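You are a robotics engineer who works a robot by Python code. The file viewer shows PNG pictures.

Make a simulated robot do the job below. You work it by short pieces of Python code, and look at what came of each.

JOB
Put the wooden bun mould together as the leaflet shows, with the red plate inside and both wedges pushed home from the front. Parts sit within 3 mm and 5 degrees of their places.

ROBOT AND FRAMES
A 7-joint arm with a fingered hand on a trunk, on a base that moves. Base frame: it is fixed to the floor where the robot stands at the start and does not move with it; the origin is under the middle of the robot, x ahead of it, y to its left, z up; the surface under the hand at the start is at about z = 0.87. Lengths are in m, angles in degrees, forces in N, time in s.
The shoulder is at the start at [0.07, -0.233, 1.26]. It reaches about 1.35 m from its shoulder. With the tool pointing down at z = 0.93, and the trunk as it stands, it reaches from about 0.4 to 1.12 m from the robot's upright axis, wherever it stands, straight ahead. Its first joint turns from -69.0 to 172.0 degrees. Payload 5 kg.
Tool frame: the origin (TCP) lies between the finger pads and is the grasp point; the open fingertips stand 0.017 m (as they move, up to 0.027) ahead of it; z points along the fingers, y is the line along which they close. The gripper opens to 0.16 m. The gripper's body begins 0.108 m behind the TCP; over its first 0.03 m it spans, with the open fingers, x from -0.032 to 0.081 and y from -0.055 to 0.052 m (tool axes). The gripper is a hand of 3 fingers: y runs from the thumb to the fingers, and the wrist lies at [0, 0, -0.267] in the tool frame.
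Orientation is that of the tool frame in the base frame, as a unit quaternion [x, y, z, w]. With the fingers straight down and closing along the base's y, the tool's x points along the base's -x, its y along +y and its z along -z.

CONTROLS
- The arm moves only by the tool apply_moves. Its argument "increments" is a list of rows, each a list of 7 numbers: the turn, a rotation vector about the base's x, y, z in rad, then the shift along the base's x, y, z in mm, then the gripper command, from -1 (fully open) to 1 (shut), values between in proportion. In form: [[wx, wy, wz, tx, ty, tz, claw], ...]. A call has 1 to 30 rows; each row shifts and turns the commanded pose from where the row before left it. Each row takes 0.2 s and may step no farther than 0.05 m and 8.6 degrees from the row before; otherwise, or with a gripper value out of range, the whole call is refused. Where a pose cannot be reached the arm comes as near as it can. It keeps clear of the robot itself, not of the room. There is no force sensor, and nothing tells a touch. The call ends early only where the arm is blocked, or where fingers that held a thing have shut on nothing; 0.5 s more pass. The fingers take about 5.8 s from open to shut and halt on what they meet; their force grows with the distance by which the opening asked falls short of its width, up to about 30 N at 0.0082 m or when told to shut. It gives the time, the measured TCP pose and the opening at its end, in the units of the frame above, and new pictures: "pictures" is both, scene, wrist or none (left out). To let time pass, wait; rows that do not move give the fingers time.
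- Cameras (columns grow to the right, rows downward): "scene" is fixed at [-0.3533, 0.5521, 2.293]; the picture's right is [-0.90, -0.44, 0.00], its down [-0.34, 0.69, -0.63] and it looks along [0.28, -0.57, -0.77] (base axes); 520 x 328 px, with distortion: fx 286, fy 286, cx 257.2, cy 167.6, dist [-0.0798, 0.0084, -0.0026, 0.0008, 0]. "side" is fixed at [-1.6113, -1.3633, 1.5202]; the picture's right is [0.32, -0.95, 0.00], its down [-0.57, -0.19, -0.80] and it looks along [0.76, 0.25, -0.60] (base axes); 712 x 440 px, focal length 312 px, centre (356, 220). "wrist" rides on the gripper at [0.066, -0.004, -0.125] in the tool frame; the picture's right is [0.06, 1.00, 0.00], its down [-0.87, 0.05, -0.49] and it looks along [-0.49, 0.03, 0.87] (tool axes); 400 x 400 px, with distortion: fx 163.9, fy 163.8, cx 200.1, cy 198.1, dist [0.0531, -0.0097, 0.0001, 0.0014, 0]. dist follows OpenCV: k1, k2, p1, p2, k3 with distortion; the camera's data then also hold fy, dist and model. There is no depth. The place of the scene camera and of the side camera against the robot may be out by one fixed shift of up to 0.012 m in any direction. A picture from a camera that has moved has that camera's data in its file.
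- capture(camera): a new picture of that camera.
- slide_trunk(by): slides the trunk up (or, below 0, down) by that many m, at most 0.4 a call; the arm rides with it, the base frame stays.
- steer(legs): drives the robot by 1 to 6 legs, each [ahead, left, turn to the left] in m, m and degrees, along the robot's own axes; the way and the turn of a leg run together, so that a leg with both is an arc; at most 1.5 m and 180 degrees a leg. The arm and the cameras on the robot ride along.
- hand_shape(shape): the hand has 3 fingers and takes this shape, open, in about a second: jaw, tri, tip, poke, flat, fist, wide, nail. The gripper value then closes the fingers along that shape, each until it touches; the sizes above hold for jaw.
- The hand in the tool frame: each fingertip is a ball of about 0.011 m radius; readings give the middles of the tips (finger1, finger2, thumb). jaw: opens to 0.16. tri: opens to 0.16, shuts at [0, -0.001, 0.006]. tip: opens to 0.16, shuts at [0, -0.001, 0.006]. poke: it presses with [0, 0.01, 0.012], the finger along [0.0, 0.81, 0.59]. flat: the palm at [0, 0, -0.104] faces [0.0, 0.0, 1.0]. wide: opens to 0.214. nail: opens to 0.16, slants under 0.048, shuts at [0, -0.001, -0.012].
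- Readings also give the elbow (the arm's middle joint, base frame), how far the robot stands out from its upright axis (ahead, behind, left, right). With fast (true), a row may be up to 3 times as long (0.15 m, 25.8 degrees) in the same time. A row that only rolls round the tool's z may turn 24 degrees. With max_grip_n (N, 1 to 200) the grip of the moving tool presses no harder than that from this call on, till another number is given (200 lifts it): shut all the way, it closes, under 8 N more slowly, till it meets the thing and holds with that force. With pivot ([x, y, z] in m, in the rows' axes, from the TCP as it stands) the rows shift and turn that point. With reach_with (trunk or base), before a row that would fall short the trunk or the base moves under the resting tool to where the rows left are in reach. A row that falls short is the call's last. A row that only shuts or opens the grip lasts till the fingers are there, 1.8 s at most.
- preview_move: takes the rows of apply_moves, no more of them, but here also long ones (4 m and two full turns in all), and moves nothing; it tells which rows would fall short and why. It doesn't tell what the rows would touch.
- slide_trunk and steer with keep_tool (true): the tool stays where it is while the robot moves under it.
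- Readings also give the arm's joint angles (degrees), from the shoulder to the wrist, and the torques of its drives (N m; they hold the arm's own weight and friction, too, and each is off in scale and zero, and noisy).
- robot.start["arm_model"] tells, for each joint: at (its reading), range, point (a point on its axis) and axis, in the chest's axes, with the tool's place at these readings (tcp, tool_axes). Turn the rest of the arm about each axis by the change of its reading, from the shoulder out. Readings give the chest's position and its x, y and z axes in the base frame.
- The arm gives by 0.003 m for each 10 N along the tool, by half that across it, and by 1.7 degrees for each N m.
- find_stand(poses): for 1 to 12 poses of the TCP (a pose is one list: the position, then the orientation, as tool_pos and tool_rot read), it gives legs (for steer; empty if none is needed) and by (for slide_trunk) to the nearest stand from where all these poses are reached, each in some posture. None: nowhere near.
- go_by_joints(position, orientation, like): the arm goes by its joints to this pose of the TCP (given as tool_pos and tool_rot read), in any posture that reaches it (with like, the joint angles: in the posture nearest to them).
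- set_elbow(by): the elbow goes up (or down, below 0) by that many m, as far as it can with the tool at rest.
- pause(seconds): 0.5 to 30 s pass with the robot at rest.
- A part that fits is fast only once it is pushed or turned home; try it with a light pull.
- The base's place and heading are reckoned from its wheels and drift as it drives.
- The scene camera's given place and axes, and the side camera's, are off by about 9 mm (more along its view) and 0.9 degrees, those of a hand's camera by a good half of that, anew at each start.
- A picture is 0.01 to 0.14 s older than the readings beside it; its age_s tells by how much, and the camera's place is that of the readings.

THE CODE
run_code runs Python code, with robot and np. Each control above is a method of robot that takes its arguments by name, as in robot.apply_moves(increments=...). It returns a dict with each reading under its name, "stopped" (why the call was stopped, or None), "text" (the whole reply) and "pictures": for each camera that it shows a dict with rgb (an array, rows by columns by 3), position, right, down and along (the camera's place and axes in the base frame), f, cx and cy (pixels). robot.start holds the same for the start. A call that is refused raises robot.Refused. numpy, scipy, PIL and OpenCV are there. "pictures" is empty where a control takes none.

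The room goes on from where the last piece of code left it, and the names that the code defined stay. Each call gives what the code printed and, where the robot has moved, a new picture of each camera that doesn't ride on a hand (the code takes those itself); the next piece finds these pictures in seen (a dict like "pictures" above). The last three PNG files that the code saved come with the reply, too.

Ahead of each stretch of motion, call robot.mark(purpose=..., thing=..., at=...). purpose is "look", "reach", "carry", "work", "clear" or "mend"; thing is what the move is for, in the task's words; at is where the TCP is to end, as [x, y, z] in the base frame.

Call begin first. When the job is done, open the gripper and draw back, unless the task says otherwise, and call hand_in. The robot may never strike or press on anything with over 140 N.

Request:
begin()

```text
The code runs in /workdir/runs/start0.
clock: 0.0
tool_pos: [0.6652, -0.1993, 1.1554]
tool_rot: [0.0, 1.0, 0.0, -0.001]
width: 0.16
shape: jaw
fingertips: [[0.0149, 0.0897, 0.0071], [-0.0153, 0.089, 0.0069], [0.0002, -0.0914, 0.005]]
joint angles: [128.1, 39.7, -109.0, 115.3, -83.7, 28.3, 72.3]
joint torques: [42.49, -10.28, 18.97, -5.82, 0.24, 0.15, -0.36]
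elbow: [0.437, -0.5673, 1.5306]
trunk travel left (down, up): [-0.65, 0.29]
robot x, y, heading: [0.0026, 0.002, 0.1]
stands out: [0.725, 0.28, 0.28, 0.661]
chest position: [0.0046, -0.0037, 1.2599]
chest axes: [[1.0, 0.0, -0.0041], [0.0, 1.0, 0.0039], [0.0041, -0.0039, 1.0]]
at 0 s; pictures: scene, side
```

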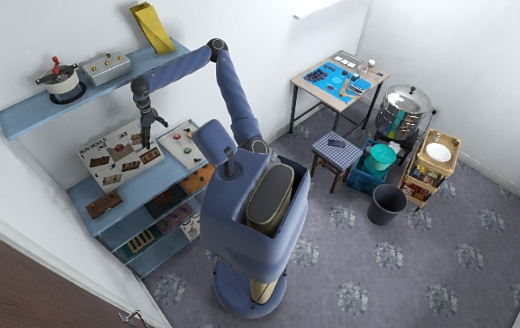

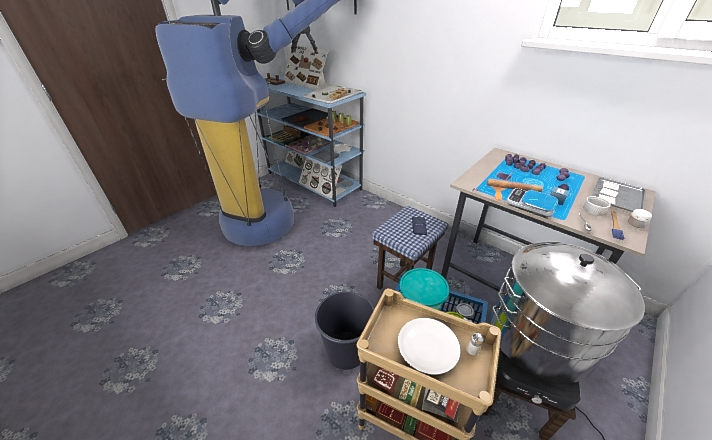

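```python
from PIL import Image
import cv2
print(robot.start.keys())
print(robot.start['arm_model'])
def save(p, name, scale=2, box=None):
    a = p['rgb'] if isinstance(p, dict) else p
    im = Image.fromarray(np.asarray(a).astype(np.uint8))
    if box: im = im.crop(box)
    im = im.resize((int(im.width*scale), int(im.height*scale)), Image.LANCZOS)
    im.save(name)
w = robot.capture(camera='wrist')
print(w['text'])
print({k:(v if k!='rgb' else v.shape) for k,v in w['pictures']['wrist'].items()})
W0 = w['pictures']['wrist']
save(W0,'w.png',2.5)
s = robot.capture(camera='scene')['pictures']['scene']
save(s,'s.png',6,(60,90,230,240))
d = robot.capture(camera='side')['pictures']['side']
save(d,'d.png',7,(240,20,380,130))
```

```text
dict_keys(['stopped', 'text', 'clock', 'tool_pos', 'tool_rot', 'width', 'shape', 'fingertips', 'joint angles', 'joint torques', 'elbow', 'trunk travel left (down, up)', 'robot x, y, heading', 'stands out', 'chest position', 'chest axes', 'pictures', 'arm_model'])
{'at': [128.05, 39.75, -109.03, 115.33, -83.72, 28.33, 72.27], 'range': [[-66.0, 170.0], [-23.0, 147.0], [-147.0, 147.0], [2.0, 144.0], [-84.0, 84.0], [-115.0, 115.0], [-172.0, 172.0]], 'point': [[0.0649, -0.1404, 0.0014], [0.0649, -0.2283, 0.0017], [0.1665, -0.3357, 0.0824], [0.4293, -0.5589, 0.275], [0.6106, -0.1744, 0.2507], [0.6538, -0.1886, 0.1682], [0.6542, -0.189, 0.1132]], 'axis': [[0.0, -1.0, 0.0039], [0.6196, -0.0031, -0.7849], [0.6035, -0.6376, 0.4789], [-0.4222, 0.254, 0.8702], [0.8349, -0.2651, 0.4824], [0.3049, 0.9524, -0.0043], [0.0073, -0.0069, -0.9999]], 'slides': [False, False, False, False, False, False, False], 'tcp': [0.6557, -0.1904, -0.0986], 'tool_axes': [[-1.0, 0.0003, -0.0073], [0.0004, 1.0, -0.0069], [0.0073, -0.0069, -0.9999]]}
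taken
{'position': array([ 0.5987, -0.2025,  1.278 ]), 'right': array([-0.0632,  0.998 ,  0.    ]), 'down': array([0.869 , 0.055 , 0.4917]), 'along': array([ 0.4908,  0.031 , -0.8707]), 'f': 163.9, 'cx': 200.1, 'cy': 198.1, 'fy': 163.8, 'dist': array([ 0.0531, -0.0097,  0.0001,  0.0014,  0.    ]), 'model': 'radial', 'age_s': 0.095, 'rgb': (400, 400, 3)}
at 0 s; pictures: w.png, s.png, d.png
```

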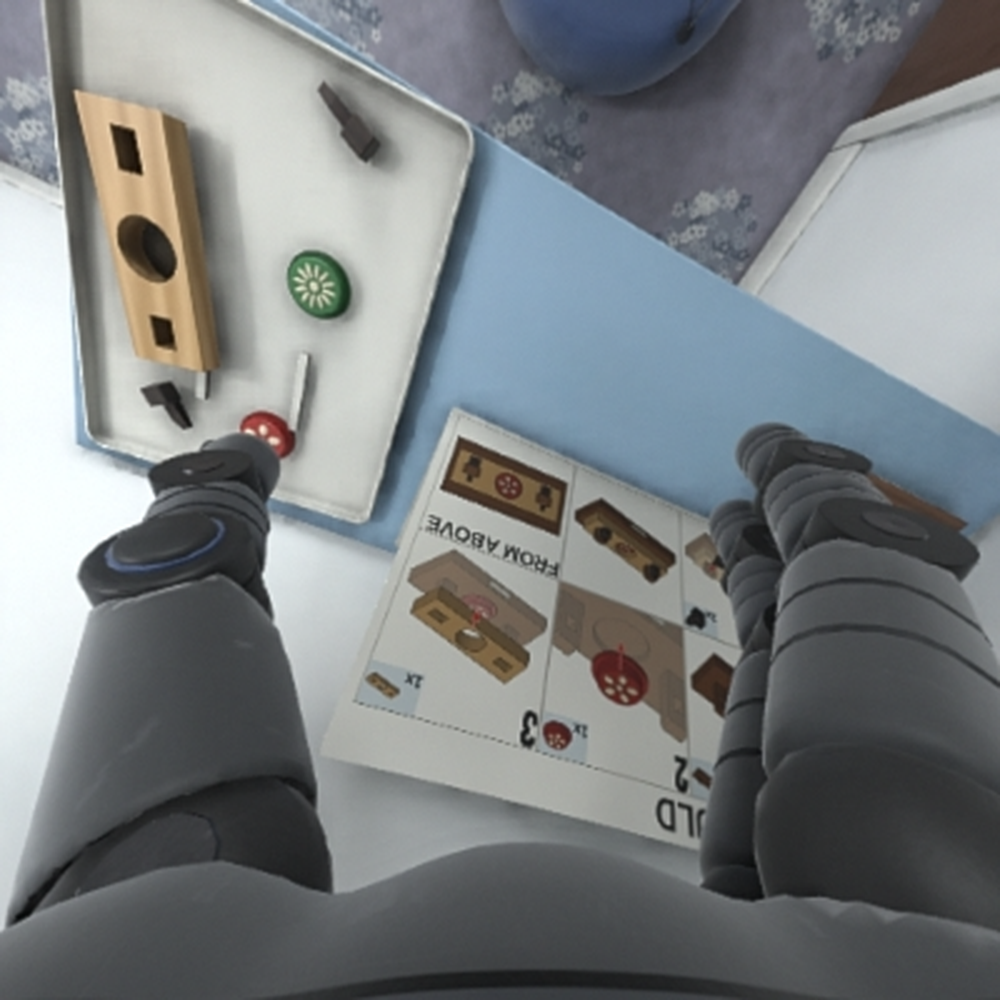

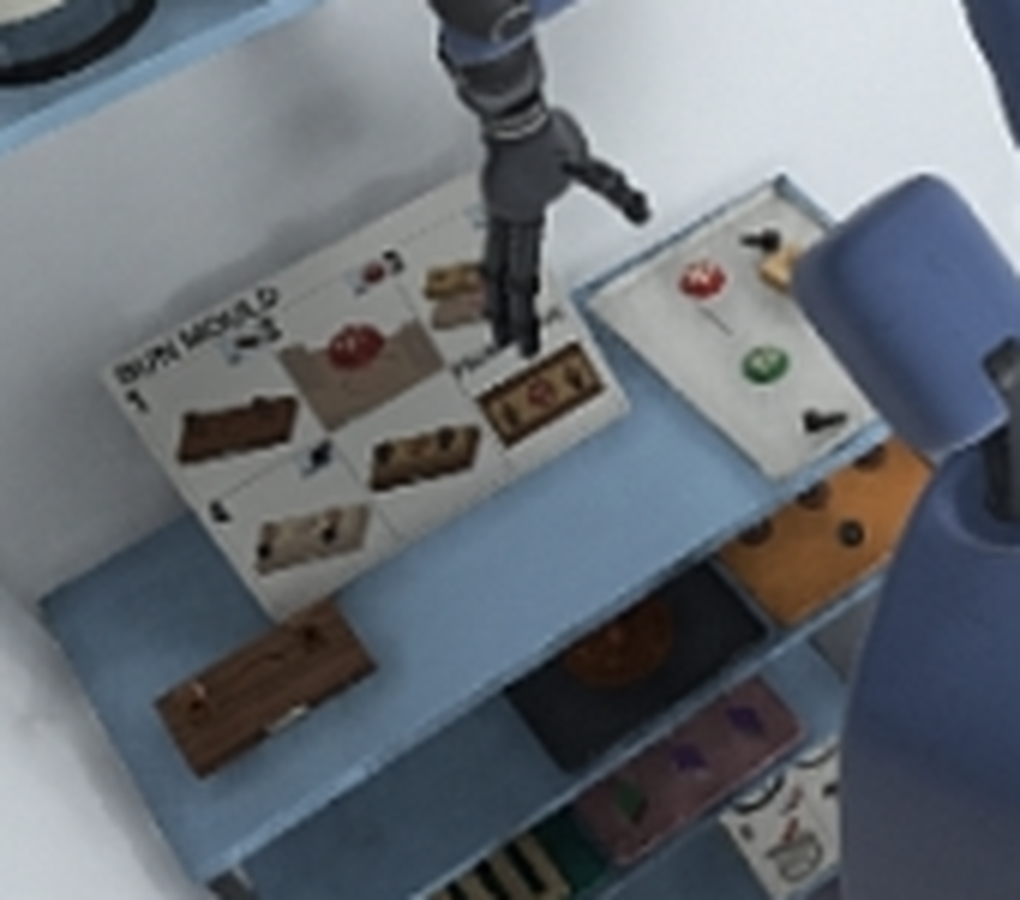

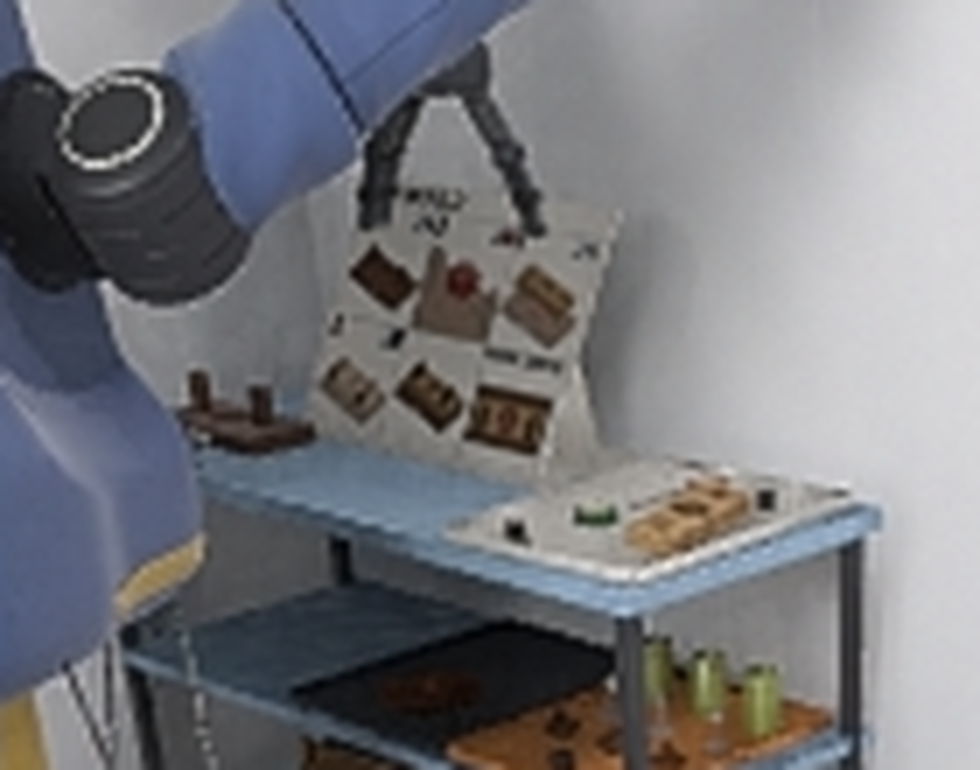

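```python
from scipy.spatial.transform import Rotation as Rot
def K(p): return np.array([[p['f'],0,p['cx']],[0,p.get('fy',p['f']),p['cy']],[0,0,1.]])
def D(p): return np.array(p.get('dist',np.zeros(5)),float)
def Rc(p):
    M=np.array([p['right'],p['down'],p['along']],float)
    u,s,vt=np.linalg.svd(M); return u@vt
def proj(p,P):
    P=np.atleast_2d(np.array(P,float)); c=(P-np.array(p['position']))@Rc(p).T
    x=c[:,0]/c[:,2];y=c[:,1]/c[:,2];k1,k2,p1,p2,k3=D(p);r2=x*x+y*y
    g=1+k1*r2+k2*r2*r2+k3*r2**3
    xd=x*g+2*p1*x*y+p2*(r2+2*x*x); yd=y*g+p1*(r2+2*y*y)+2*p2*x*y
    k=K(p); out=np.stack([k[0,0]*xd+k[0,2],k[1,1]*yd+k[1,2]],1)
    out[(c[:,2]<=0)|(r2>4.5)]=-1e4
    return out
def ray(p,uv):
    n=cv2.undistortPointsIter(np.array([[uv]],float),K(p),D(p),None,None,(3,50,1e-9))[0,0]
    d=Rc(p).T@np.array([n[0],n[1],1]); return d/np.linalg.norm(d)
def onz(p,uv,z):
    d=ray(p,uv);o=np.array(p['position']);return o+d*(z-o[2])/d[2]
def tri(obs):
    A=np.zeros((3,3));b=np.zeros(3)
    for p,uv in obs:
        d=ray(p,uv);M=np.eye(3)-np.outer(d,d);A+=M;b+=M@np.array(p['position'])
    X=np.linalg.solve(A,b)
    return X,[np.round(proj(p,X)[0]-uv,1) for p,uv in obs]
def plane(p,O,U,V,nu,nv,res):
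    uu,vv=np.meshgrid(np.arange(nu),np.arange(nv))
    P=np.array(O)+uu.reshape(-1,1)*res*np.array(U)+vv.reshape(-1,1)*res*np.array(V)
    q=proj(p,P).astype(np.float32)
    return cv2.remap(np.asarray(p['rgb']),q[:,0].reshape(nv,nu),q[:,1].reshape(nv,nu),cv2.INTER_CUBIC)
def top(p,z,x0,x1,y0,y1,res=0.001,grid=0.05):
    # up = +x, left = +y
    nu=int(round((y1-y0)/res));nv=int(round((x1-x0)/res))
    im=plane(p,[x1,y1,z],[0,-1,0],[-1,0,0],nu,nv,res).copy()
    if grid:
        ov=im.copy()
        for x in np.arange(np.ceil(x0/grid)*grid,x1,grid):
            v=int(round((x1-x)/res));cv2.line(ov,(0,v),(nu,v),(255,255,0),1)
        for y in np.arange(np.ceil(y0/grid)*grid,y1,grid):
            u=int(round((y1-y)/res));cv2.line(ov,(u,0),(u,nv),(255,255,0),1)
        im=cv2.addWeighted(ov,0.3,im,0.7,0)
        for x in np.arange(np.ceil(x0/grid)*grid,x1,grid):
            v=int(round((x1-x)/res));cv2.putText(im,'%.3f'%x,(0,v-2),0,0.4,(255,0,255),1)
        for y in np.arange(np.ceil(y0/grid)*grid,y1,grid):
            u=int(round((y1-y)/res));cv2.putText(im,'%.3f'%y,(u+2,12),0,0.4,(255,0,255),1)
    return im
S0=s;D0=d
save(top(W0,0.875,0.3,1.0,-0.75,0.35),'a.png',1)
save(top(S0,0.875,0.3,1.0,-0.75,0.45),'b.png',1)
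save(np.rot90(W0['rgb'],2),'c.png',6,(90,50,280,245))
```

```text
at 0 s; pictures: a.png, b.png, c.png
```

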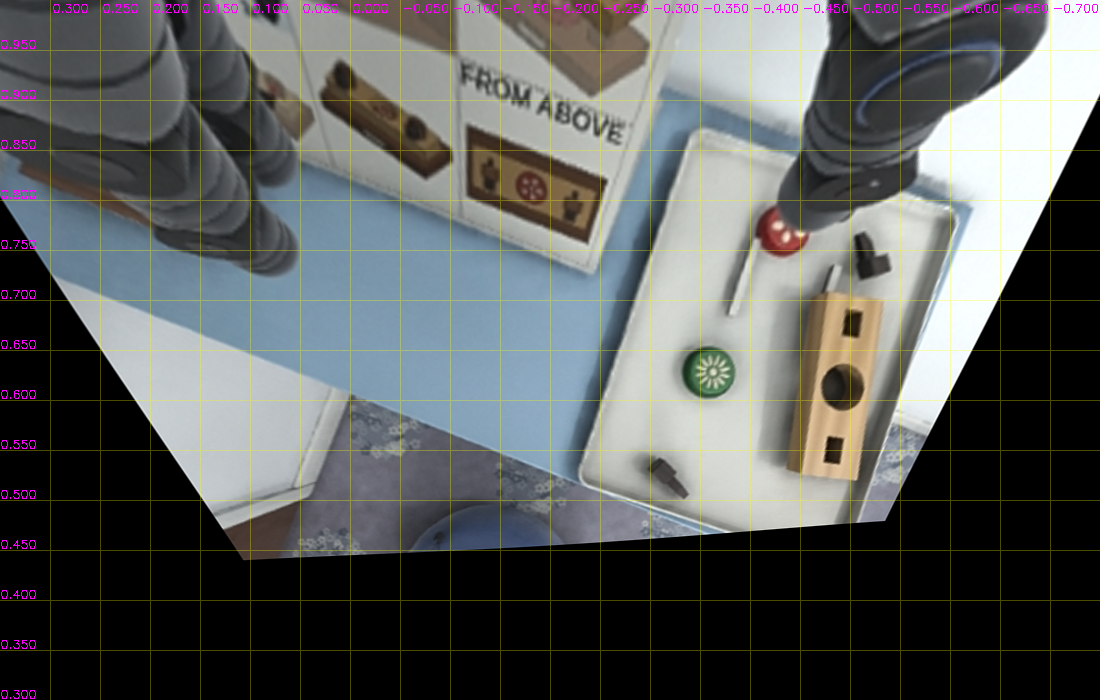

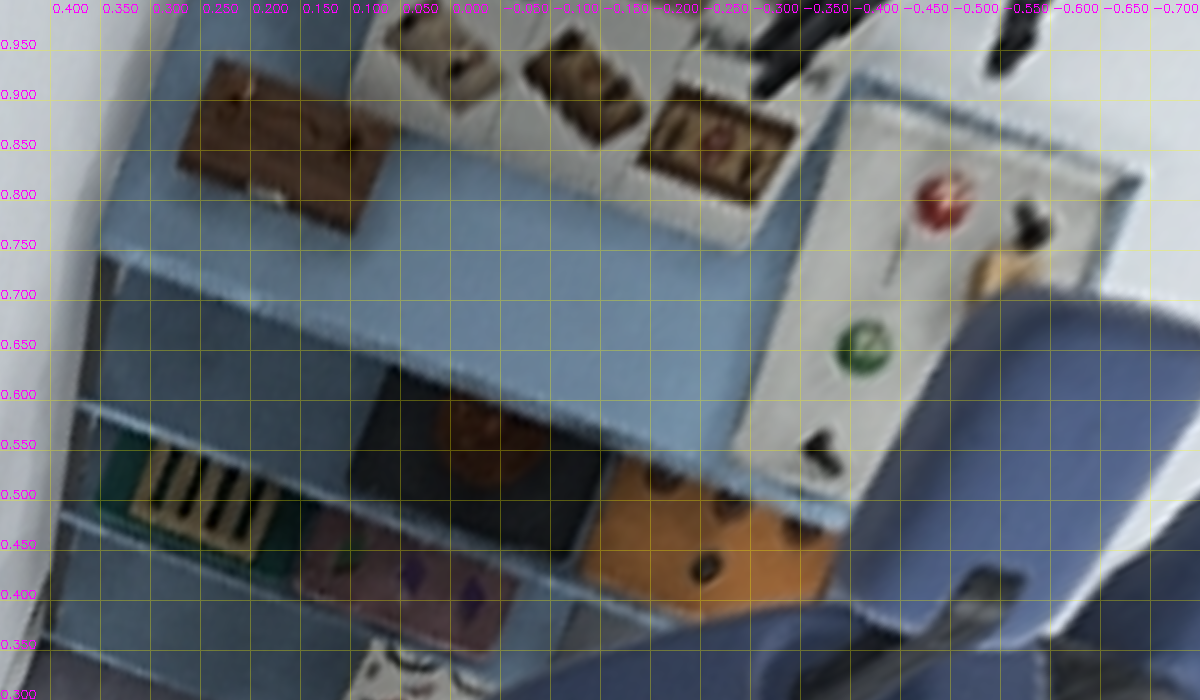

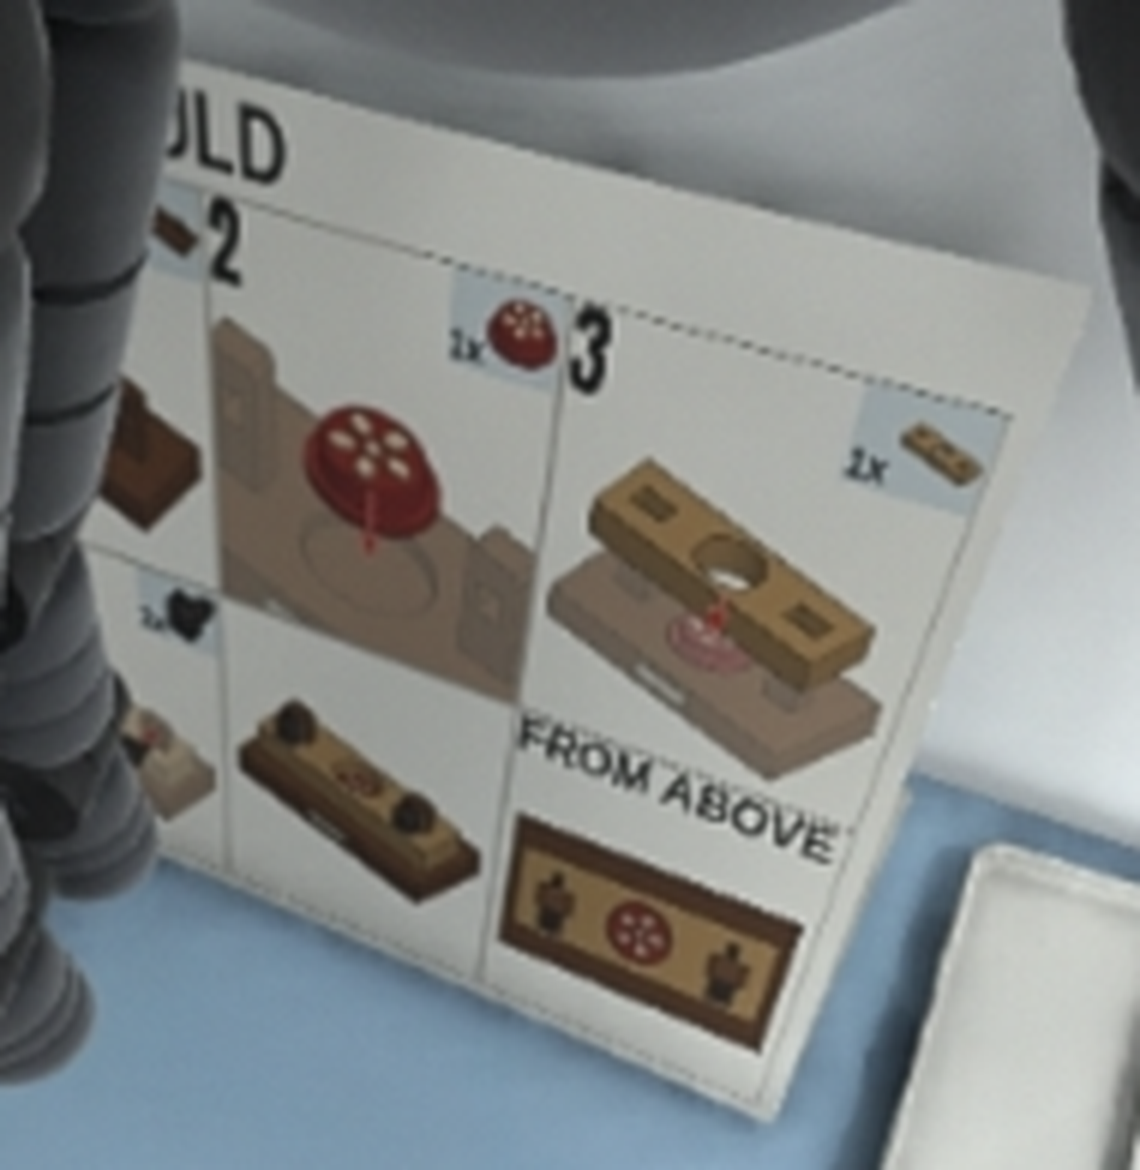

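```python
def avg(cam,n=6):
    ps=[robot.capture(camera=cam)['pictures'][cam] for _ in range(n)]
    p=dict(ps[-1]);p['rgb']=np.mean([np.asarray(q['rgb'],float) for q in ps],0).round().astype(np.uint8)
    return p,np.std([np.asarray(q['rgb'],float) for q in ps],0).mean()
W0,sd=avg('wrist');print(sd)
S0,sd=avg('scene');print(sd)
D0,sd=avg('side');print(sd)
save(W0,'a.png',6,(10,20,180,200))
save(W0,'b.png',14,(50,125,135,195))
save(D0,'c.png',14,(295,75,375,115))
print(tri([(W0,(317/2.5-.5,285/2.5-.5)),(S0,(60+767/6-.5,90+363/6-.5)),(D0,(240+597/7-.5,20+513/7-.5))]))
print(tri([(W0,(317/2.5-.5,285/2.5-.5)),(S0,(60+767/6-.5,90+363/6-.5))]))
print(tri([(W0,(317/2.5-.5,285/2.5-.5)),(D0,(240+597/7-.5,20+513/7-.5))]))
```

```text
3.950925822546699
0.6791020274017389
0.6570018005737068
(array([ 0.62636755, -0.37573361,  0.88282122]), [array([-9.2, -0.9]), array([-0.6,  4.5]), array([ 1., -2.])])
(array([ 0.6157885 , -0.35764681,  0.93084274]), [array([-11.7,  -5.6]), array([-2.3,  2. ])])
(array([ 0.62826663, -0.3645056 ,  0.8664106 ]), [array([-0.5,  0.2]), array([-0.1,  0.1])])
at 0 s; pictures: a.png, b.png, c.png
```

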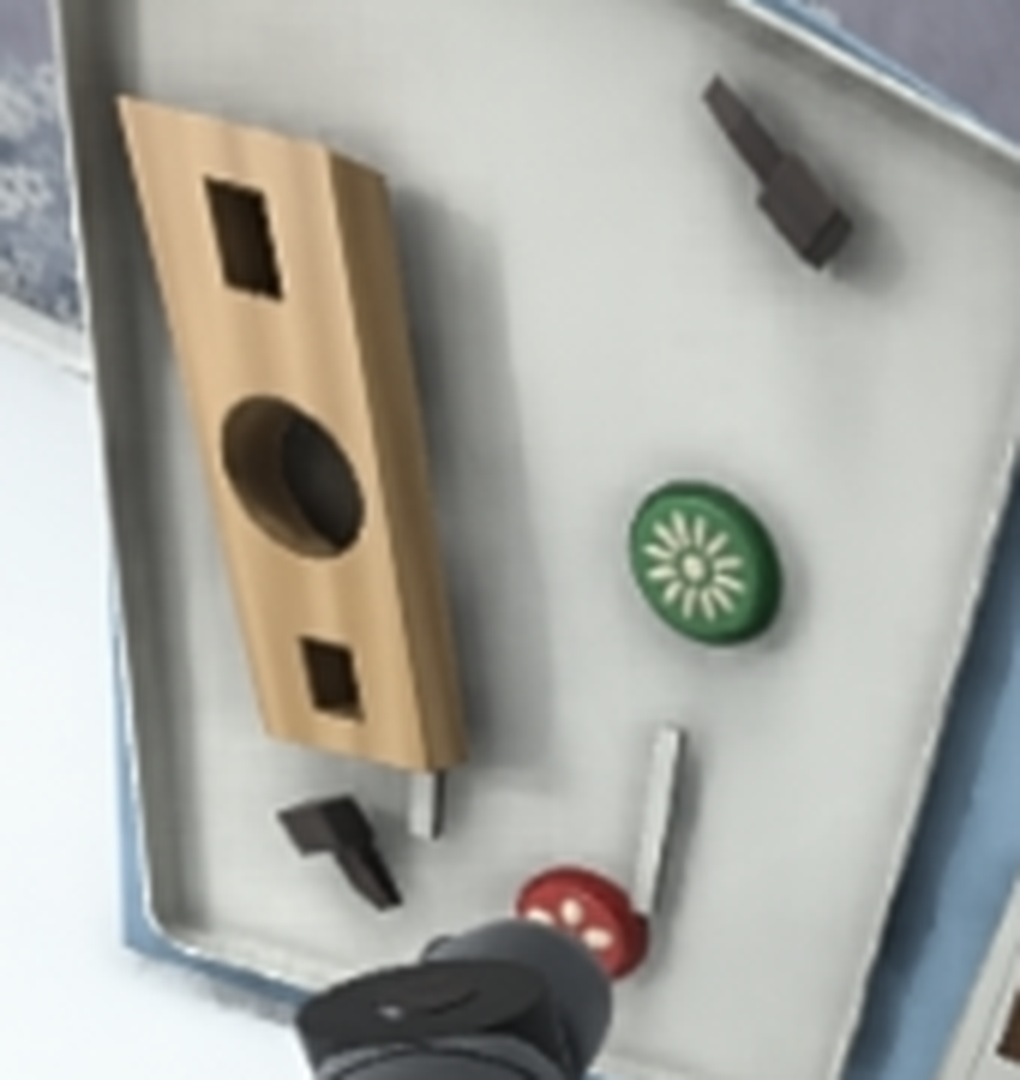

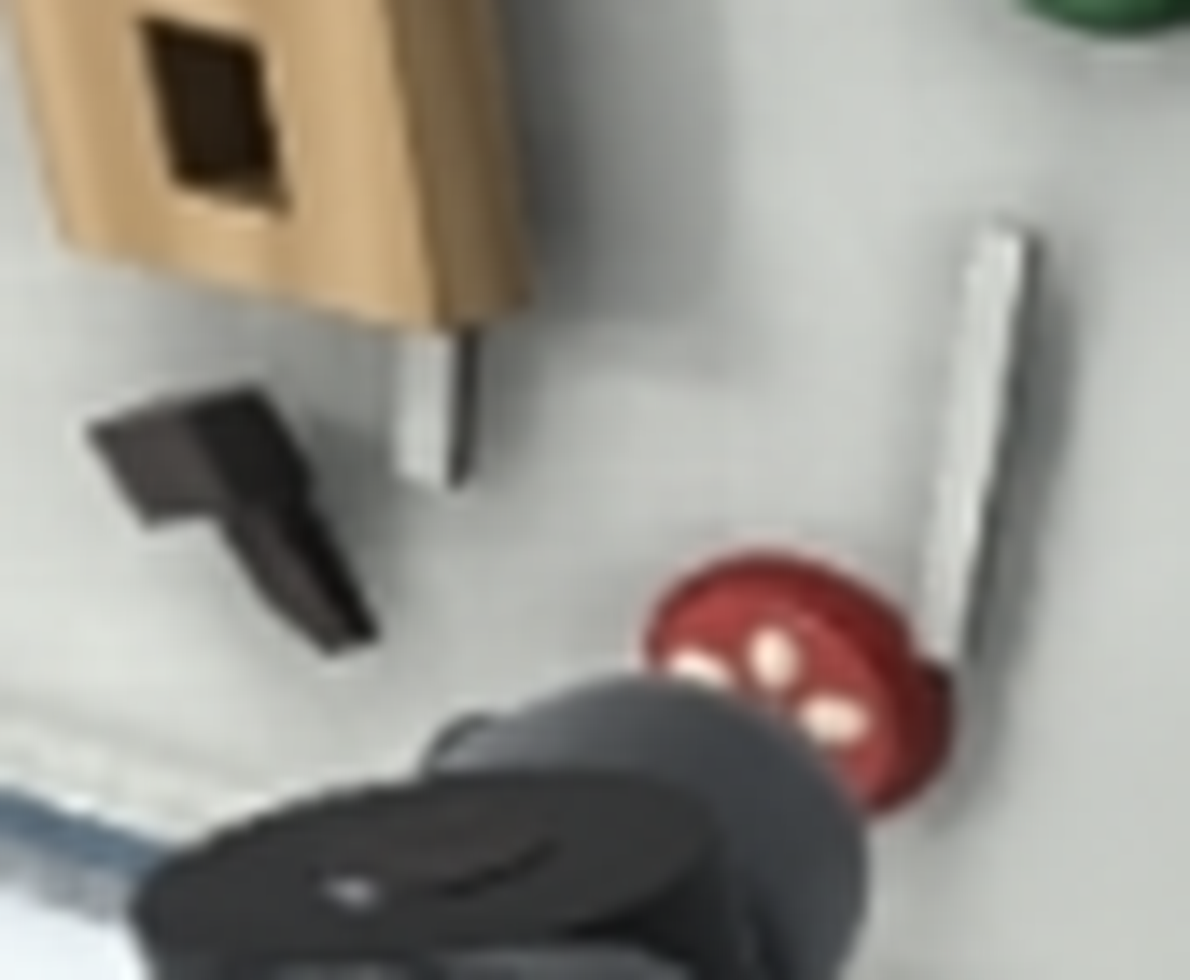

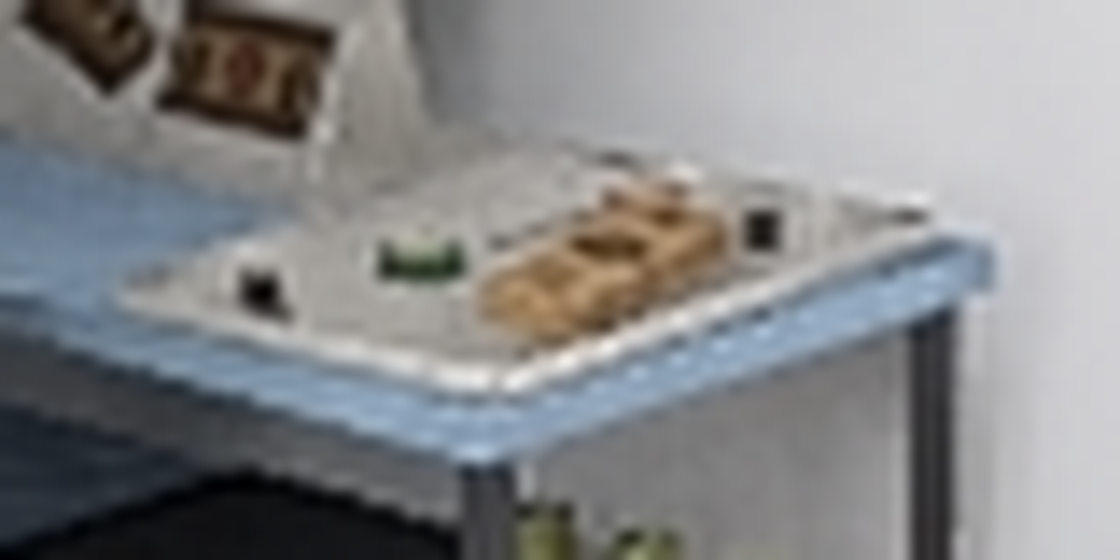

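```python
save(S0,'a.png',5,(0,0,260,170))
save(D0,'b.png',5,(220,0,420,130))
def onplane(p,uv,n,c):
    d=ray(p,uv);o=np.array(p['position']);n=np.array(n);return o+d*(c-n@o)/(n@d)
n=np.array([np.cos(np.radians(-20)),np.sin(np.radians(-20)),0])
for uv in [(60+40/6,90+603/6),(60+782/6,90+175/6),(60+200/6,90+875/6)]:
    P=onz(S0,uv,0.87);print(P,P@n)
for uv in [(0,112),(165,37)]:
    print(onplane(S0,uv,n,1.01))
def quat(psi,tilt=0):
    # tool down, -x of tool heading psi
    R=Rot.from_euler('z',psi,degrees=True)*Rot.from_euler('y',180+tilt,degrees=True)
    return R
for pos,psi in [([0.768,-0.43,0.89],-30),([0.82,0.21,0.9],-20),([0.61,-0.47,0.89],-5),([0.82,0.21,0.9],70),([0.82,0.21,0.9],-110),([0.53,-0.31,0.89],-135),([0.73,-0.51,0.89],20),([0.8,0.29,0.92],-20)]:
    r=robot.find_stand(poses=[list(pos)+list(quat(psi).as_quat())]);print(pos,psi,r['text'])
```

```text
[1.14710972 0.2029999  0.87      ] 1.0085004813029872
[ 0.81891289 -0.69128277  0.87      ] 1.0059590372531528
[0.75797489 0.34782922 0.87      ] 0.5932988101602582
[1.14860569 0.20272574 1.50035954]
[ 0.83645902 -0.65489016  1.5187531 ]
[0.768, -0.43, 0.89] -30 legs: []
by: 0.0
[0.82, 0.21, 0.9] -20 legs: []
by: 0.0
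[0.61, -0.47, 0.89] -5 legs: []
by: 0.0
[0.82, 0.21, 0.9] 70 legs: []
by: 0.0
[0.82, 0.21, 0.9] -110 legs: []
by: 0.0
[0.53, -0.31, 0.89] -135 legs: [[0.0, 0.0, 15.0]]
by: 0.0
[0.73, -0.51, 0.89] 20 legs: []
by: 0.0
[0.8, 0.29, 0.92] -20 legs: [[0.0, 0.075, 0.0]]
by: 0.0
at 0 s; pictures: scene, side, a.png, b.png
```

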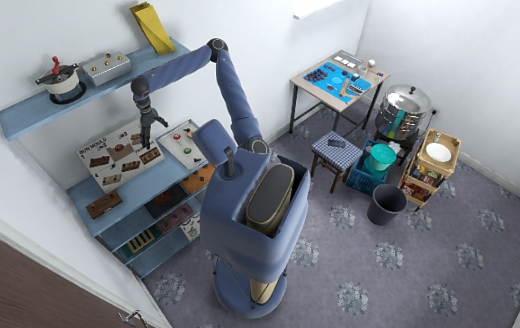

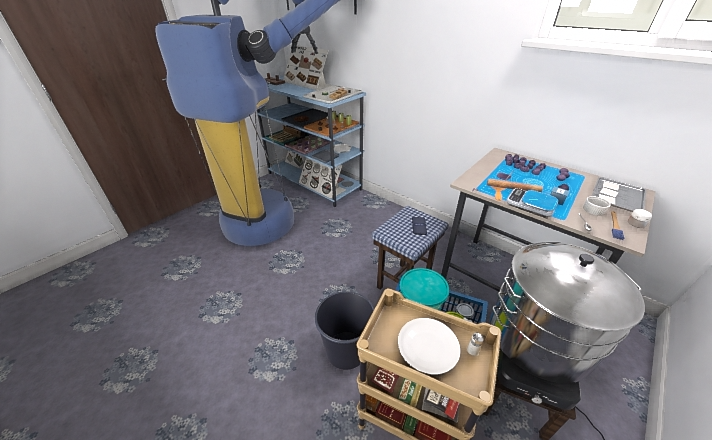

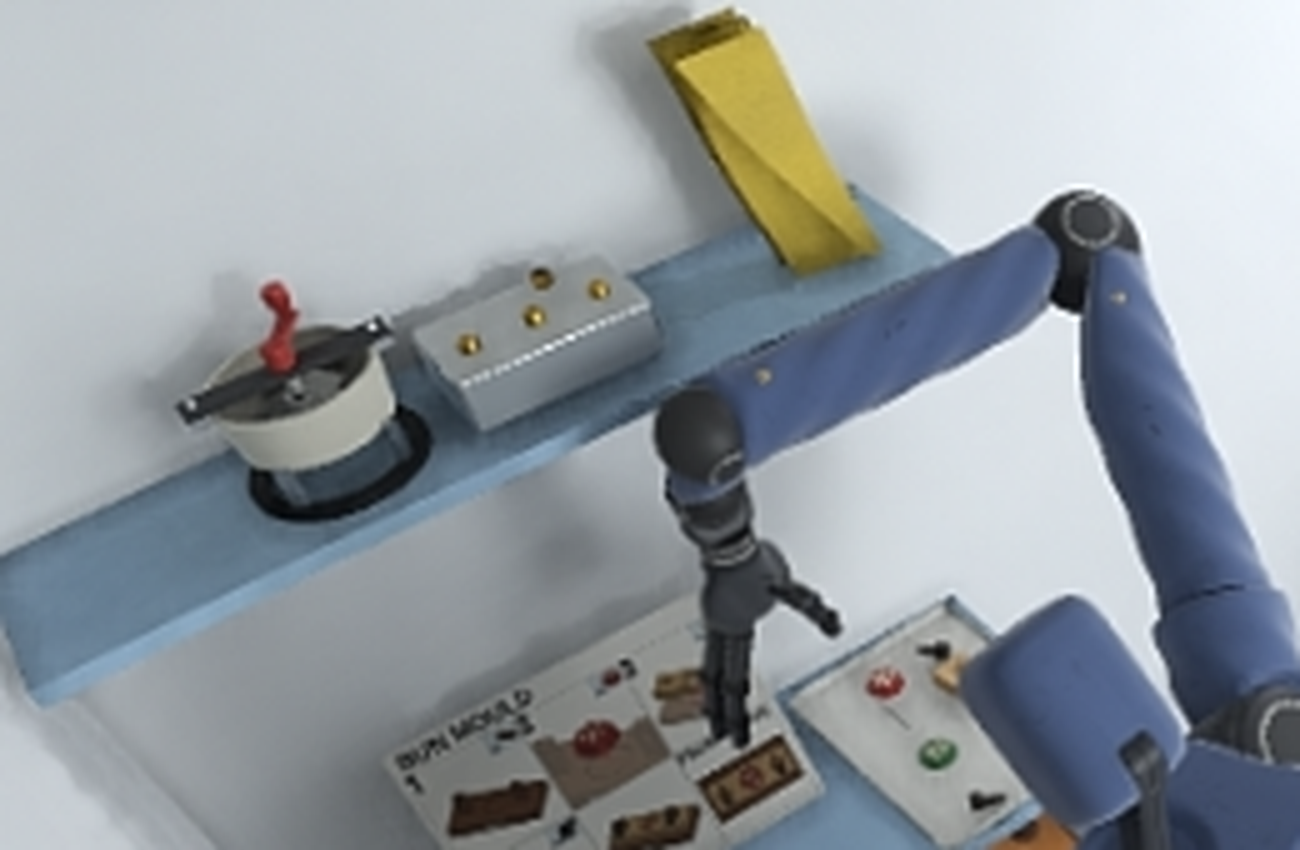

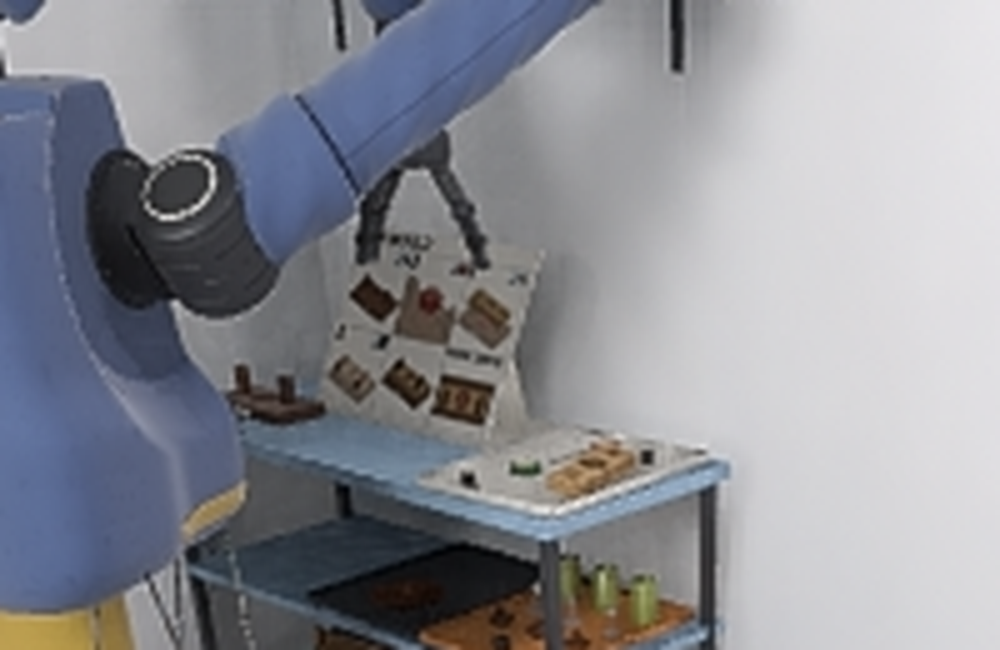

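```python
AM=robot.start['arm_model']
def fk(q,chest=(0,0,1.26),head=0):
    q=np.array(q,float);T_R=np.eye(3);T_p=np.zeros(3);pts=[]
    for i in range(7):
        a=np.array(AM['axis'][i]);a=a/np.linalg.norm(a);p=np.array(AM['point'][i])
        pts.append(T_R@p+T_p)
        Ri=Rot.from_rotvec(a*np.radians(q[i]-AM['at'][i])).as_matrix()
        T_p=T_R@(p-Ri@p)+T_p;T_R=T_R@Ri
    H=Rot.from_euler('z',head,degrees=True).as_matrix()
    return H@(T_R@np.array(AM['tcp'])+T_p)+chest,H@T_R@np.array(AM['tool_axes']).T,[H@p+chest for p in pts]
from scipy.optimize import least_squares
rng_=np.array(AM['range'])
def ik(pos,R,q0=None,chest=(0.004,-0.004,1.26),head=0,w=0.02):
    q0=np.array(AM['at'] if q0 is None else q0,float)
    mid=rng_.mean(1);half=(rng_[:,1]-rng_[:,0])/2
    def f(q):
        p,M,_=fk(q,np.array(chest),head)
        return np.r_[(p-pos)*10,Rot.from_matrix(M@R.as_matrix().T).as_rotvec()*3,w*((q-mid)/half)**4]
    r=least_squares(f,np.clip(q0,rng_[:,0]+.5,rng_[:,1]-.5),bounds=(rng_[:,0],rng_[:,1]))
    return r.x.round(0),np.linalg.norm(r.fun[:6]).round(4),fk(r.x,np.array(chest),head)[2][3].round(2)
PS=[([0.768,-0.43,0.88],-30),([0.82,0.22,0.9],-20),([0.61,-0.47,0.89],-5),([0.82,0.22,0.9],70),([0.82,0.22,0.9],-110),([0.53,-0.31,0.89],-135),([0.73,-0.51,0.89],20),([0.84,0.29,0.92],-20),([0.80,0.30,1.0],-20)]
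for head,ch in [(0,(0,0,1.26)),(15,(0,0,1.26)),(15,(0,0,1.4)),(0,(0,0,1.4)),(25,(0,0,1.26))]:
    print(head,ch)
    for pos,psi in PS: print('  ',pos,psi,*ik(np.array(pos),quat(psi),q0=list(AM['at'][:6])+[np.clip(50-psi,-170,170)],chest=ch,head=head))
print(robot.find_stand(poses=[list(pos)+list(quat(psi).as_quat()) for pos,psi in PS])['text'])
```

```text
0 (0, 0, 1.26)
   [0.768, -0.43, 0.88] -30 [ 110.   51. -124.   97.  -70.   10.   74.] 0.0001 [ 0.42 -0.65  1.37]
   [0.82, 0.22, 0.9] -20 [ 106.   -7. -119.   71.  -66.   25.   99.] 0.0001 [ 0.6  -0.13  1.4 ]
   [0.61, -0.47, 0.89] -5 [ 117.   67. -127.  117.  -75.    4.   52.] 0.0001 [ 0.29 -0.73  1.36]
   [0.82, 0.22, 0.9] 70 [ 106.   -7. -119.   71.  -65.   25.    9.] 0.0001 [ 0.6  -0.13  1.4 ]
   [0.82, 0.22, 0.9] -110 [  95.   -6. -100.   60.  -84.   12.  172.] 0.2762 [ 0.62 -0.14  1.3 ]
   [0.53, -0.31, 0.89] -135 [ 69.  72. -70. 126. -84.   3. 172.] 1.2081 [ 0.26 -0.75  1.2 ]
   [0.73, -0.51, 0.89] 20 [ 113.   59. -126.   98.  -73.    9.   17.] 0.0001 [ 0.36 -0.69  1.37]
   [0.84, 0.29, 0.92] -20 [ 105.  -15. -120.   58.  -68.   31.   95.] 0.0003 [ 0.58 -0.05  1.39]
   [0.8, 0.3, 1.0] -20 [ 114.  -14. -119.   66.  -66.   35.  102.] 0.0003 [ 0.56 -0.06  1.46]
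15 (0, 0, 1.26)
   [0.768, -0.43, 0.88] -30 [ 116.   74. -126.  103.  -78.    5.   73.] 0.0002 [ 0.43 -0.67  1.32]
   [0.82, 0.22, 0.9] -20 [ 107.   13. -121.   84.  -65.   20.  106.] 0.0001 [ 0.66 -0.15  1.41]
   [0.61, -0.47, 0.89] -5 [ -9. 117. -17. 124. -53.   8.  55.] 0.0 [ 0.32 -0.67  1.5 ]
   [0.82, 0.22, 0.9] 70 [ 107.   13. -121.   84.  -65.   20.   16.] 0.0001 [ 0.66 -0.15  1.41]
   [0.82, 0.22, 0.9] -110 [  95.   14. -101.   69.  -84.   13.  172.] 0.6004 [ 0.68 -0.16  1.3 ]
   [0.53, -0.31, 0.89] -135 [ 137.  100. -137.  133.  -84.    1.  172.] 1.1706 [ 0.24 -0.75  1.19]
   [0.73, -0.51, 0.89] 20 [ 119.   83. -125.  104.  -84.    2.   15.] 0.0004 [ 0.36 -0.71  1.29]
   [0.84, 0.29, 0.92] -20 [ 107.    5. -122.   73.  -66.   25.  104.] 0.0001 [ 0.65 -0.08  1.41]
   [0.8, 0.3, 1.0] -20 [ 115.    5. -122.   79.  -65.   30.  109.] 0.0001 [ 0.62 -0.08  1.48]
15 (0, 0, 1.4)
   [0.768, -0.43, 0.88] -30 [  90.   73. -111.   99.  -70.   -3.   70.] 0.0001 [ 0.45 -0.66  1.39]
   [0.82, 0.22, 0.9] -20 [  95.   13. -118.   78.  -65.   10.  102.] 0.0001 [ 0.68 -0.15  1.43]
   [0.61, -0.47, 0.89] -5 [ 54.  89. -75. 117. -72.  -9.  46.] 0.0002 [ 0.31 -0.74  1.39]
   [0.82, 0.22, 0.9] 70 [  95.   13. -118.   78.  -64.   10.   12.] 0.0001 [ 0.68 -0.15  1.43]
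   [0.82, 0.22, 0.9] -110 [ 78.  15. -88.  68. -84.  -7. 172.] 0.3809 [ 0.67 -0.17  1.29]
   [0.53, -0.31, 0.89] -135 [ 121.   95. -147.  132.  -60.  -15.  172.] 0.9099 [ 0.26 -0.75  1.36]
   [0.73, -0.51, 0.89] 20 [  86.   82. -105.  100.  -72.   -3.   12.] 0.0001 [ 0.38 -0.71  1.39]
   [0.84, 0.29, 0.92] -20 [  95.    5. -118.   68.  -65.   15.  100.] 0.0001 [ 0.67 -0.07  1.44]
   [0.8, 0.3, 1.0] -20 [ 103.    5. -119.   77.  -65.   19.  108.] 0.0001 [ 0.66 -0.08  1.51]
0 (0, 0, 1.4)
   [0.768, -0.43, 0.88] -30 [  93.   51. -116.   92.  -67.    2.   70.] 0.0001 [ 0.44 -0.65  1.41]
   [0.82, 0.22, 0.9] -20 [  93.   -7. -117.   65.  -66.   14.   94.] 0.0002 [ 0.62 -0.13  1.41]
   [0.61, -0.47, 0.89] -5 [  93.   67. -115.  112.  -69.   -6.   48.] 0.0001 [ 0.31 -0.73  1.4 ]
   [0.82, 0.22, 0.9] 70 [  93.   -7. -117.   65.  -66.   14.    4.] 0.0002 [ 0.62 -0.13  1.42]
   [0.82, 0.22, 0.9] -110 [ 80.  -5. -92.  58. -84.  -7. 172.] 0.0519 [ 0.61 -0.15  1.31]
   [0.53, -0.31, 0.89] -135 [ 34.  64. -46. 123. -84. -17. 172.] 0.8826 [ 0.24 -0.72  1.2 ]
   [0.73, -0.51, 0.89] 20 [  94.   59. -115.   94.  -68.    1.   14.] 0.0001 [ 0.38 -0.69  1.41]
   [0.84, 0.29, 0.92] -20 [  92.  -16. -117.   51.  -69.   19.   90.] 0.0004 [ 0.6  -0.04  1.41]
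   [0.8, 0.3, 1.0] -20 [ 101.  -14. -117.   63.  -67.   23.   99.] 0.0003 [ 0.59 -0.06  1.49]
25 (0, 0, 1.26)
   [0.768, -0.43, 0.88] -30 [-15. 116. -16. 109. -52.  14.  79.] 0.0 [ 0.46 -0.6   1.48]
   [0.82, 0.22, 0.9] -20 [ 108.   26. -122.   91.  -66.   17.  108.] 0.0001 [ 0.7  -0.17  1.41]
   [0.61, -0.47, 0.89] -5 [ 18. 119. -48. 126. -52.   7.  52.] 0.0001 [ 0.32 -0.66  1.5 ]
   [0.82, 0.22, 0.9] 70 [ 109.   26. -122.   91.  -66.   17.   19.] 0.0001 [ 0.7  -0.16  1.41]
   [0.82, 0.22, 0.9] -110 [  95.   28. -100.   76.  -84.   13.  172.] 0.7793 [ 0.72 -0.17  1.3 ]
   [0.53, -0.31, 0.89] -135 [ 107.  113. -107.  137.  -84.    1.  172.] 1.0764 [ 0.22 -0.73  1.2 ]
   [0.73, -0.51, 0.89] 20 [  0. 117. -34. 110. -51.  15.  22.] 0.0 [ 0.4  -0.63  1.5 ]
   [0.84, 0.29, 0.92] -20 [ 109.   18. -123.   81.  -66.   22.  107.] 0.0001 [ 0.69 -0.09  1.42]
   [0.8, 0.3, 1.0] -20 [ 116.   17. -123.   87.  -66.   27.  112.] 0.0001 [ 0.66 -0.09  1.49]
legs: [[0.075, 0.075, 0.0]]
by: 0.0
at 0 s; pictures: scene, side
```

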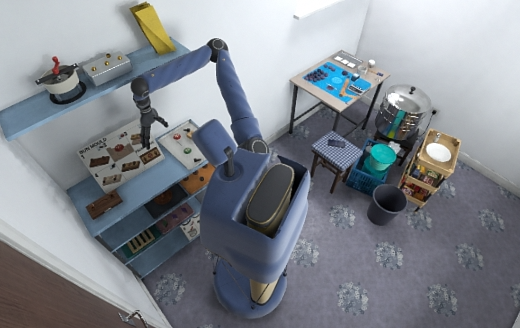

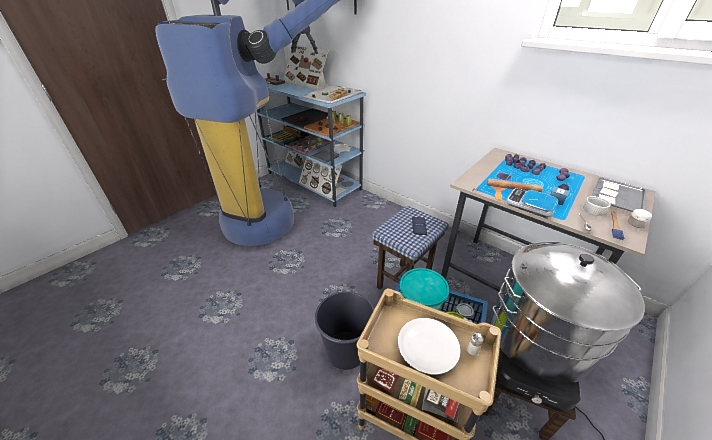

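```python
def zoom(p,box,scale,name,pts=None,gamma=1.0,step=5):
    a=np.asarray(p['rgb']).astype(float)
    a=(255*(a/255)**gamma).astype(np.uint8)
    x0,y0,x1,y1=box
    M=np.array([[scale,0,-x0*scale],[0,scale,-y0*scale]],float)
    im=cv2.warpAffine(a,M,(int((x1-x0)*scale),int((y1-y0)*scale)),flags=cv2.INTER_CUBIC)
    for u in range(int(np.ceil(x0/step)*step),x1,step):
        U=int((u-x0)*scale);cv2.line(im,(U,0),(U,8),(255,0,255),1)
        if u%(2*step)==0: cv2.putText(im,str(u),(U-10,20),0,0.4,(255,0,255),1)
    for v in range(int(np.ceil(y0/step)*step),y1,step):
        V=int((v-y0)*scale);cv2.line(im,(0,V),(8,V),(255,0,255),1)
        if v%(2*step)==0: cv2.putText(im,str(v),(10,V+4),0,0.4,(255,0,255),1)
    if pts is not None:
        for L in pts:
            q=(proj(p,L)-[x0,y0])*scale
            if len(q)==1: cv2.circle(im,tuple(q[0].round().astype(int).tolist()),3,(0,255,0),1)
            else: cv2.polylines(im,[(q*16).round().astype(np.int32)],False,(0,255,0),1,cv2.LINE_AA,4)
    if name: Image.fromarray(im).save(name)
    return im
zoom(W0,(115,25,165,75),20,'a.png',gamma=0.6)
a=onz(W0,(128.5,33.5),0.868);b=onz(W0,(149.5,61.5),0.868);print(a,b,np.degrees(np.arctan2(*(a-b)[[1,0]])),np.linalg.norm(a-b))
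PS=[([0.768,-0.43,0.88],-30),([0.82,0.22,0.9],-20),([0.61,-0.47,0.89],-5),([0.82,0.22,0.9],70),([0.53,-0.31,0.89],-135),([0.73,-0.51,0.89],20),([0.84,0.29,0.92],-20),([0.80,0.30,1.0],-20)]
for head,ch in [(0,(0,0.2,1.26)),(0,(0,0.25,1.26)),(0,(-0.05,0.22,1.26)),(-10,(0,0.25,1.26))]:
    print(head,ch)
    for pos,psi in PS: print('  ',pos,psi,*ik(np.array(pos),quat(psi),q0=list(AM['at'][:6])+[np.clip(50-psi,-170,170)],chest=ch,head=head))
# left wall foot from wrist picture
t=np.array([-n[1],n[0],0])
for uv in [(745/2.5,283/2.5),(830/2.5,150/2.5),(870/2.5,115/2.5),(935/2.5,10/2.5)]:
    P=onz(W0,uv,0);print(P,P@t)
for uv in [(126,236),(0,278),(205,203)]:
    P=onz(D0,uv,0);print(P,P@t)
```

```text
[ 0.50158877 -0.33689917  0.868     ] [ 0.53664874 -0.30360885  0.868     ] -136.48311268908878 0.04834715007697265
0 (0, 0.2, 1.26)
   [0.768, -0.43, 0.88] -30 [ 110.   60. -126.   83.  -73.   12.   51.] 0.0001 [ 0.36 -0.5   1.35]
   [0.82, 0.22, 0.9] -20 [ 108.   12. -120.   88.  -64.   19.   95.] 0.0001 [ 0.6  -0.12  1.42]
   [0.61, -0.47, 0.89] -5 [ 118.   78. -126.  101.  -81.    4.   26.] 0.0003 [ 0.2  -0.57  1.31]
   [0.82, 0.22, 0.9] 70 [ 108.   12. -120.   88.  -64.   19.    5.] 0.0001 [ 0.6  -0.12  1.42]
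   [0.53, -0.31, 0.89] -135 [ 103.   82. -107.  122.  -84.    2.  172.] 0.2401 [ 0.18 -0.58  1.28]
   [0.73, -0.51, 0.89] 20 [ 113.   66. -127.   80.  -76.   12.   -7.] 0.0002 [ 0.31 -0.53  1.34]
   [0.84, 0.29, 0.92] -20 [ 109.    5. -120.   80.  -65.   23.   95.] 0.0001 [ 0.6  -0.04  1.43]
   [0.8, 0.3, 1.0] -20 [ 116.    6. -120.   87.  -64.   28.  101.] 0.0001 [ 0.58 -0.05  1.5 ]
0 (0, 0.25, 1.26)
   [0.768, -0.43, 0.88] -30 [ 110.   61. -126.   78.  -74.   13.   45.] 0.0001 [ 0.35 -0.46  1.34]
   [0.82, 0.22, 0.9] -20 [ 108.   17. -121.   90.  -65.   18.   92.] 0.0001 [ 0.59 -0.11  1.42]
   [0.61, -0.47, 0.89] -5 [ 118.   80. -125.   95.  -82.    4.   19.] 0.0003 [ 0.19 -0.53  1.31]
   [0.82, 0.22, 0.9] 70 [ 108.   17. -121.   90.  -65.   18.    2.] 0.0001 [ 0.59 -0.11  1.42]
   [0.53, -0.31, 0.89] -135 [ 117.   82. -122.  120.  -84.    1.  172.] 0.0004 [ 0.17 -0.53  1.3 ]
   [0.73, -0.51, 0.89] 20 [ 112.   66. -127.   74.  -76.   13.  -13.] 0.0002 [ 0.31 -0.48  1.34]
   [0.84, 0.29, 0.92] -20 [ 109.   10. -121.   83.  -65.   22.   94.] 0.0001 [ 0.6  -0.04  1.43]
   [0.8, 0.3, 1.0] -20 [ 117.   10. -121.   90.  -64.   27.   99.] 0.0001 [ 0.57 -0.04  1.5 ]
0 (-0.05, 0.22, 1.26)
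   [0.768, -0.43, 0.88] -30 [ 107.   55. -126.   72.  -73.   16.   46.] 0.0001 [ 0.35 -0.45  1.35]
   [0.82, 0.22, 0.9] -20 [ 107.   11. -121.   80.  -65.   21.   88.] 0.0001 [ 0.55 -0.09  1.41]
   [0.61, -0.47, 0.89] -5 [ 117.   73. -127.   92.  -78.    7.   22.] 0.0002 [ 0.2  -0.54  1.33]
   [0.82, 0.22, 0.9] 70 [ 107.   11. -121.   80.  -65.   21.   -2.] 0.0001 [ 0.55 -0.09  1.41]
   [0.53, -0.31, 0.89] -135 [ 103.   77. -108.  116.  -84.    2.  172.] 0.0846 [ 0.17 -0.55  1.29]
   [0.73, -0.51, 0.89] 20 [ 109.   60. -127.   70.  -75.   16.  -11.] 0.0002 [ 0.31 -0.48  1.35]
   [0.84, 0.29, 0.92] -20 [ 107.    4. -122.   72.  -66.   26.   89.] 0.0001 [ 0.56 -0.01  1.41]
   [0.8, 0.3, 1.0] -20 [ 115.    5. -122.   79.  -65.   30.   94.] 0.0001 [ 0.53 -0.02  1.48]
-10 (0, 0.25, 1.26)
   [0.768, -0.43, 0.88] -30 [ 106.   46. -125.   72.  -71.   18.   45.] 0.0001 [ 0.35 -0.43  1.36]
   [0.82, 0.22, 0.9] -20 [ 107.    4. -119.   83.  -64.   21.   89.] 0.0001 [ 0.56 -0.09  1.41]
   [0.61, -0.47, 0.89] -5 [ 113.   64. -127.   92.  -75.   10.   21.] 0.0001 [ 0.2  -0.51  1.35]
   [0.82, 0.22, 0.9] 70 [ 107.    4. -119.   83.  -64.   21.   -1.] 0.0001 [ 0.56 -0.09  1.42]
   [0.53, -0.31, 0.89] -135 [ 105.   68. -111.  116.  -81.    2.  172.] 0.0022 [ 0.17 -0.53  1.32]
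   [0.73, -0.51, 0.89] 20 [ 107.   51. -126.   69.  -72.   18.  -12.] 0.0001 [ 0.32 -0.46  1.36]
   [0.84, 0.29, 0.92] -20 [ 108.   -3. -119.   75.  -65.   25.   89.] 0.0001 [ 0.56 -0.02  1.42]
   [0.8, 0.3, 1.0] -20 [ 116.   -2. -118.   83.  -64.   30.   95.] 0.0001 [ 0.54 -0.02  1.49]
[0.61765413 0.46212213 0.        ] 0.6455029132755977
[0.34236652 0.55380686 0.        ] 0.637504467966294
[0.28018123 0.61302006 0.        ] 0.671878056004178
[0.11796611 0.66032444 0.        ] 0.6608487867795304
[-0.45059689  0.8574662   0.        ] 0.6516414491820803
[-1.03107896  1.2620246   0.        ] 0.8332654275285784
[0.10604667 0.59571634 0.        ] 0.5960603444065582
at 0 s; pictures: a.png
```

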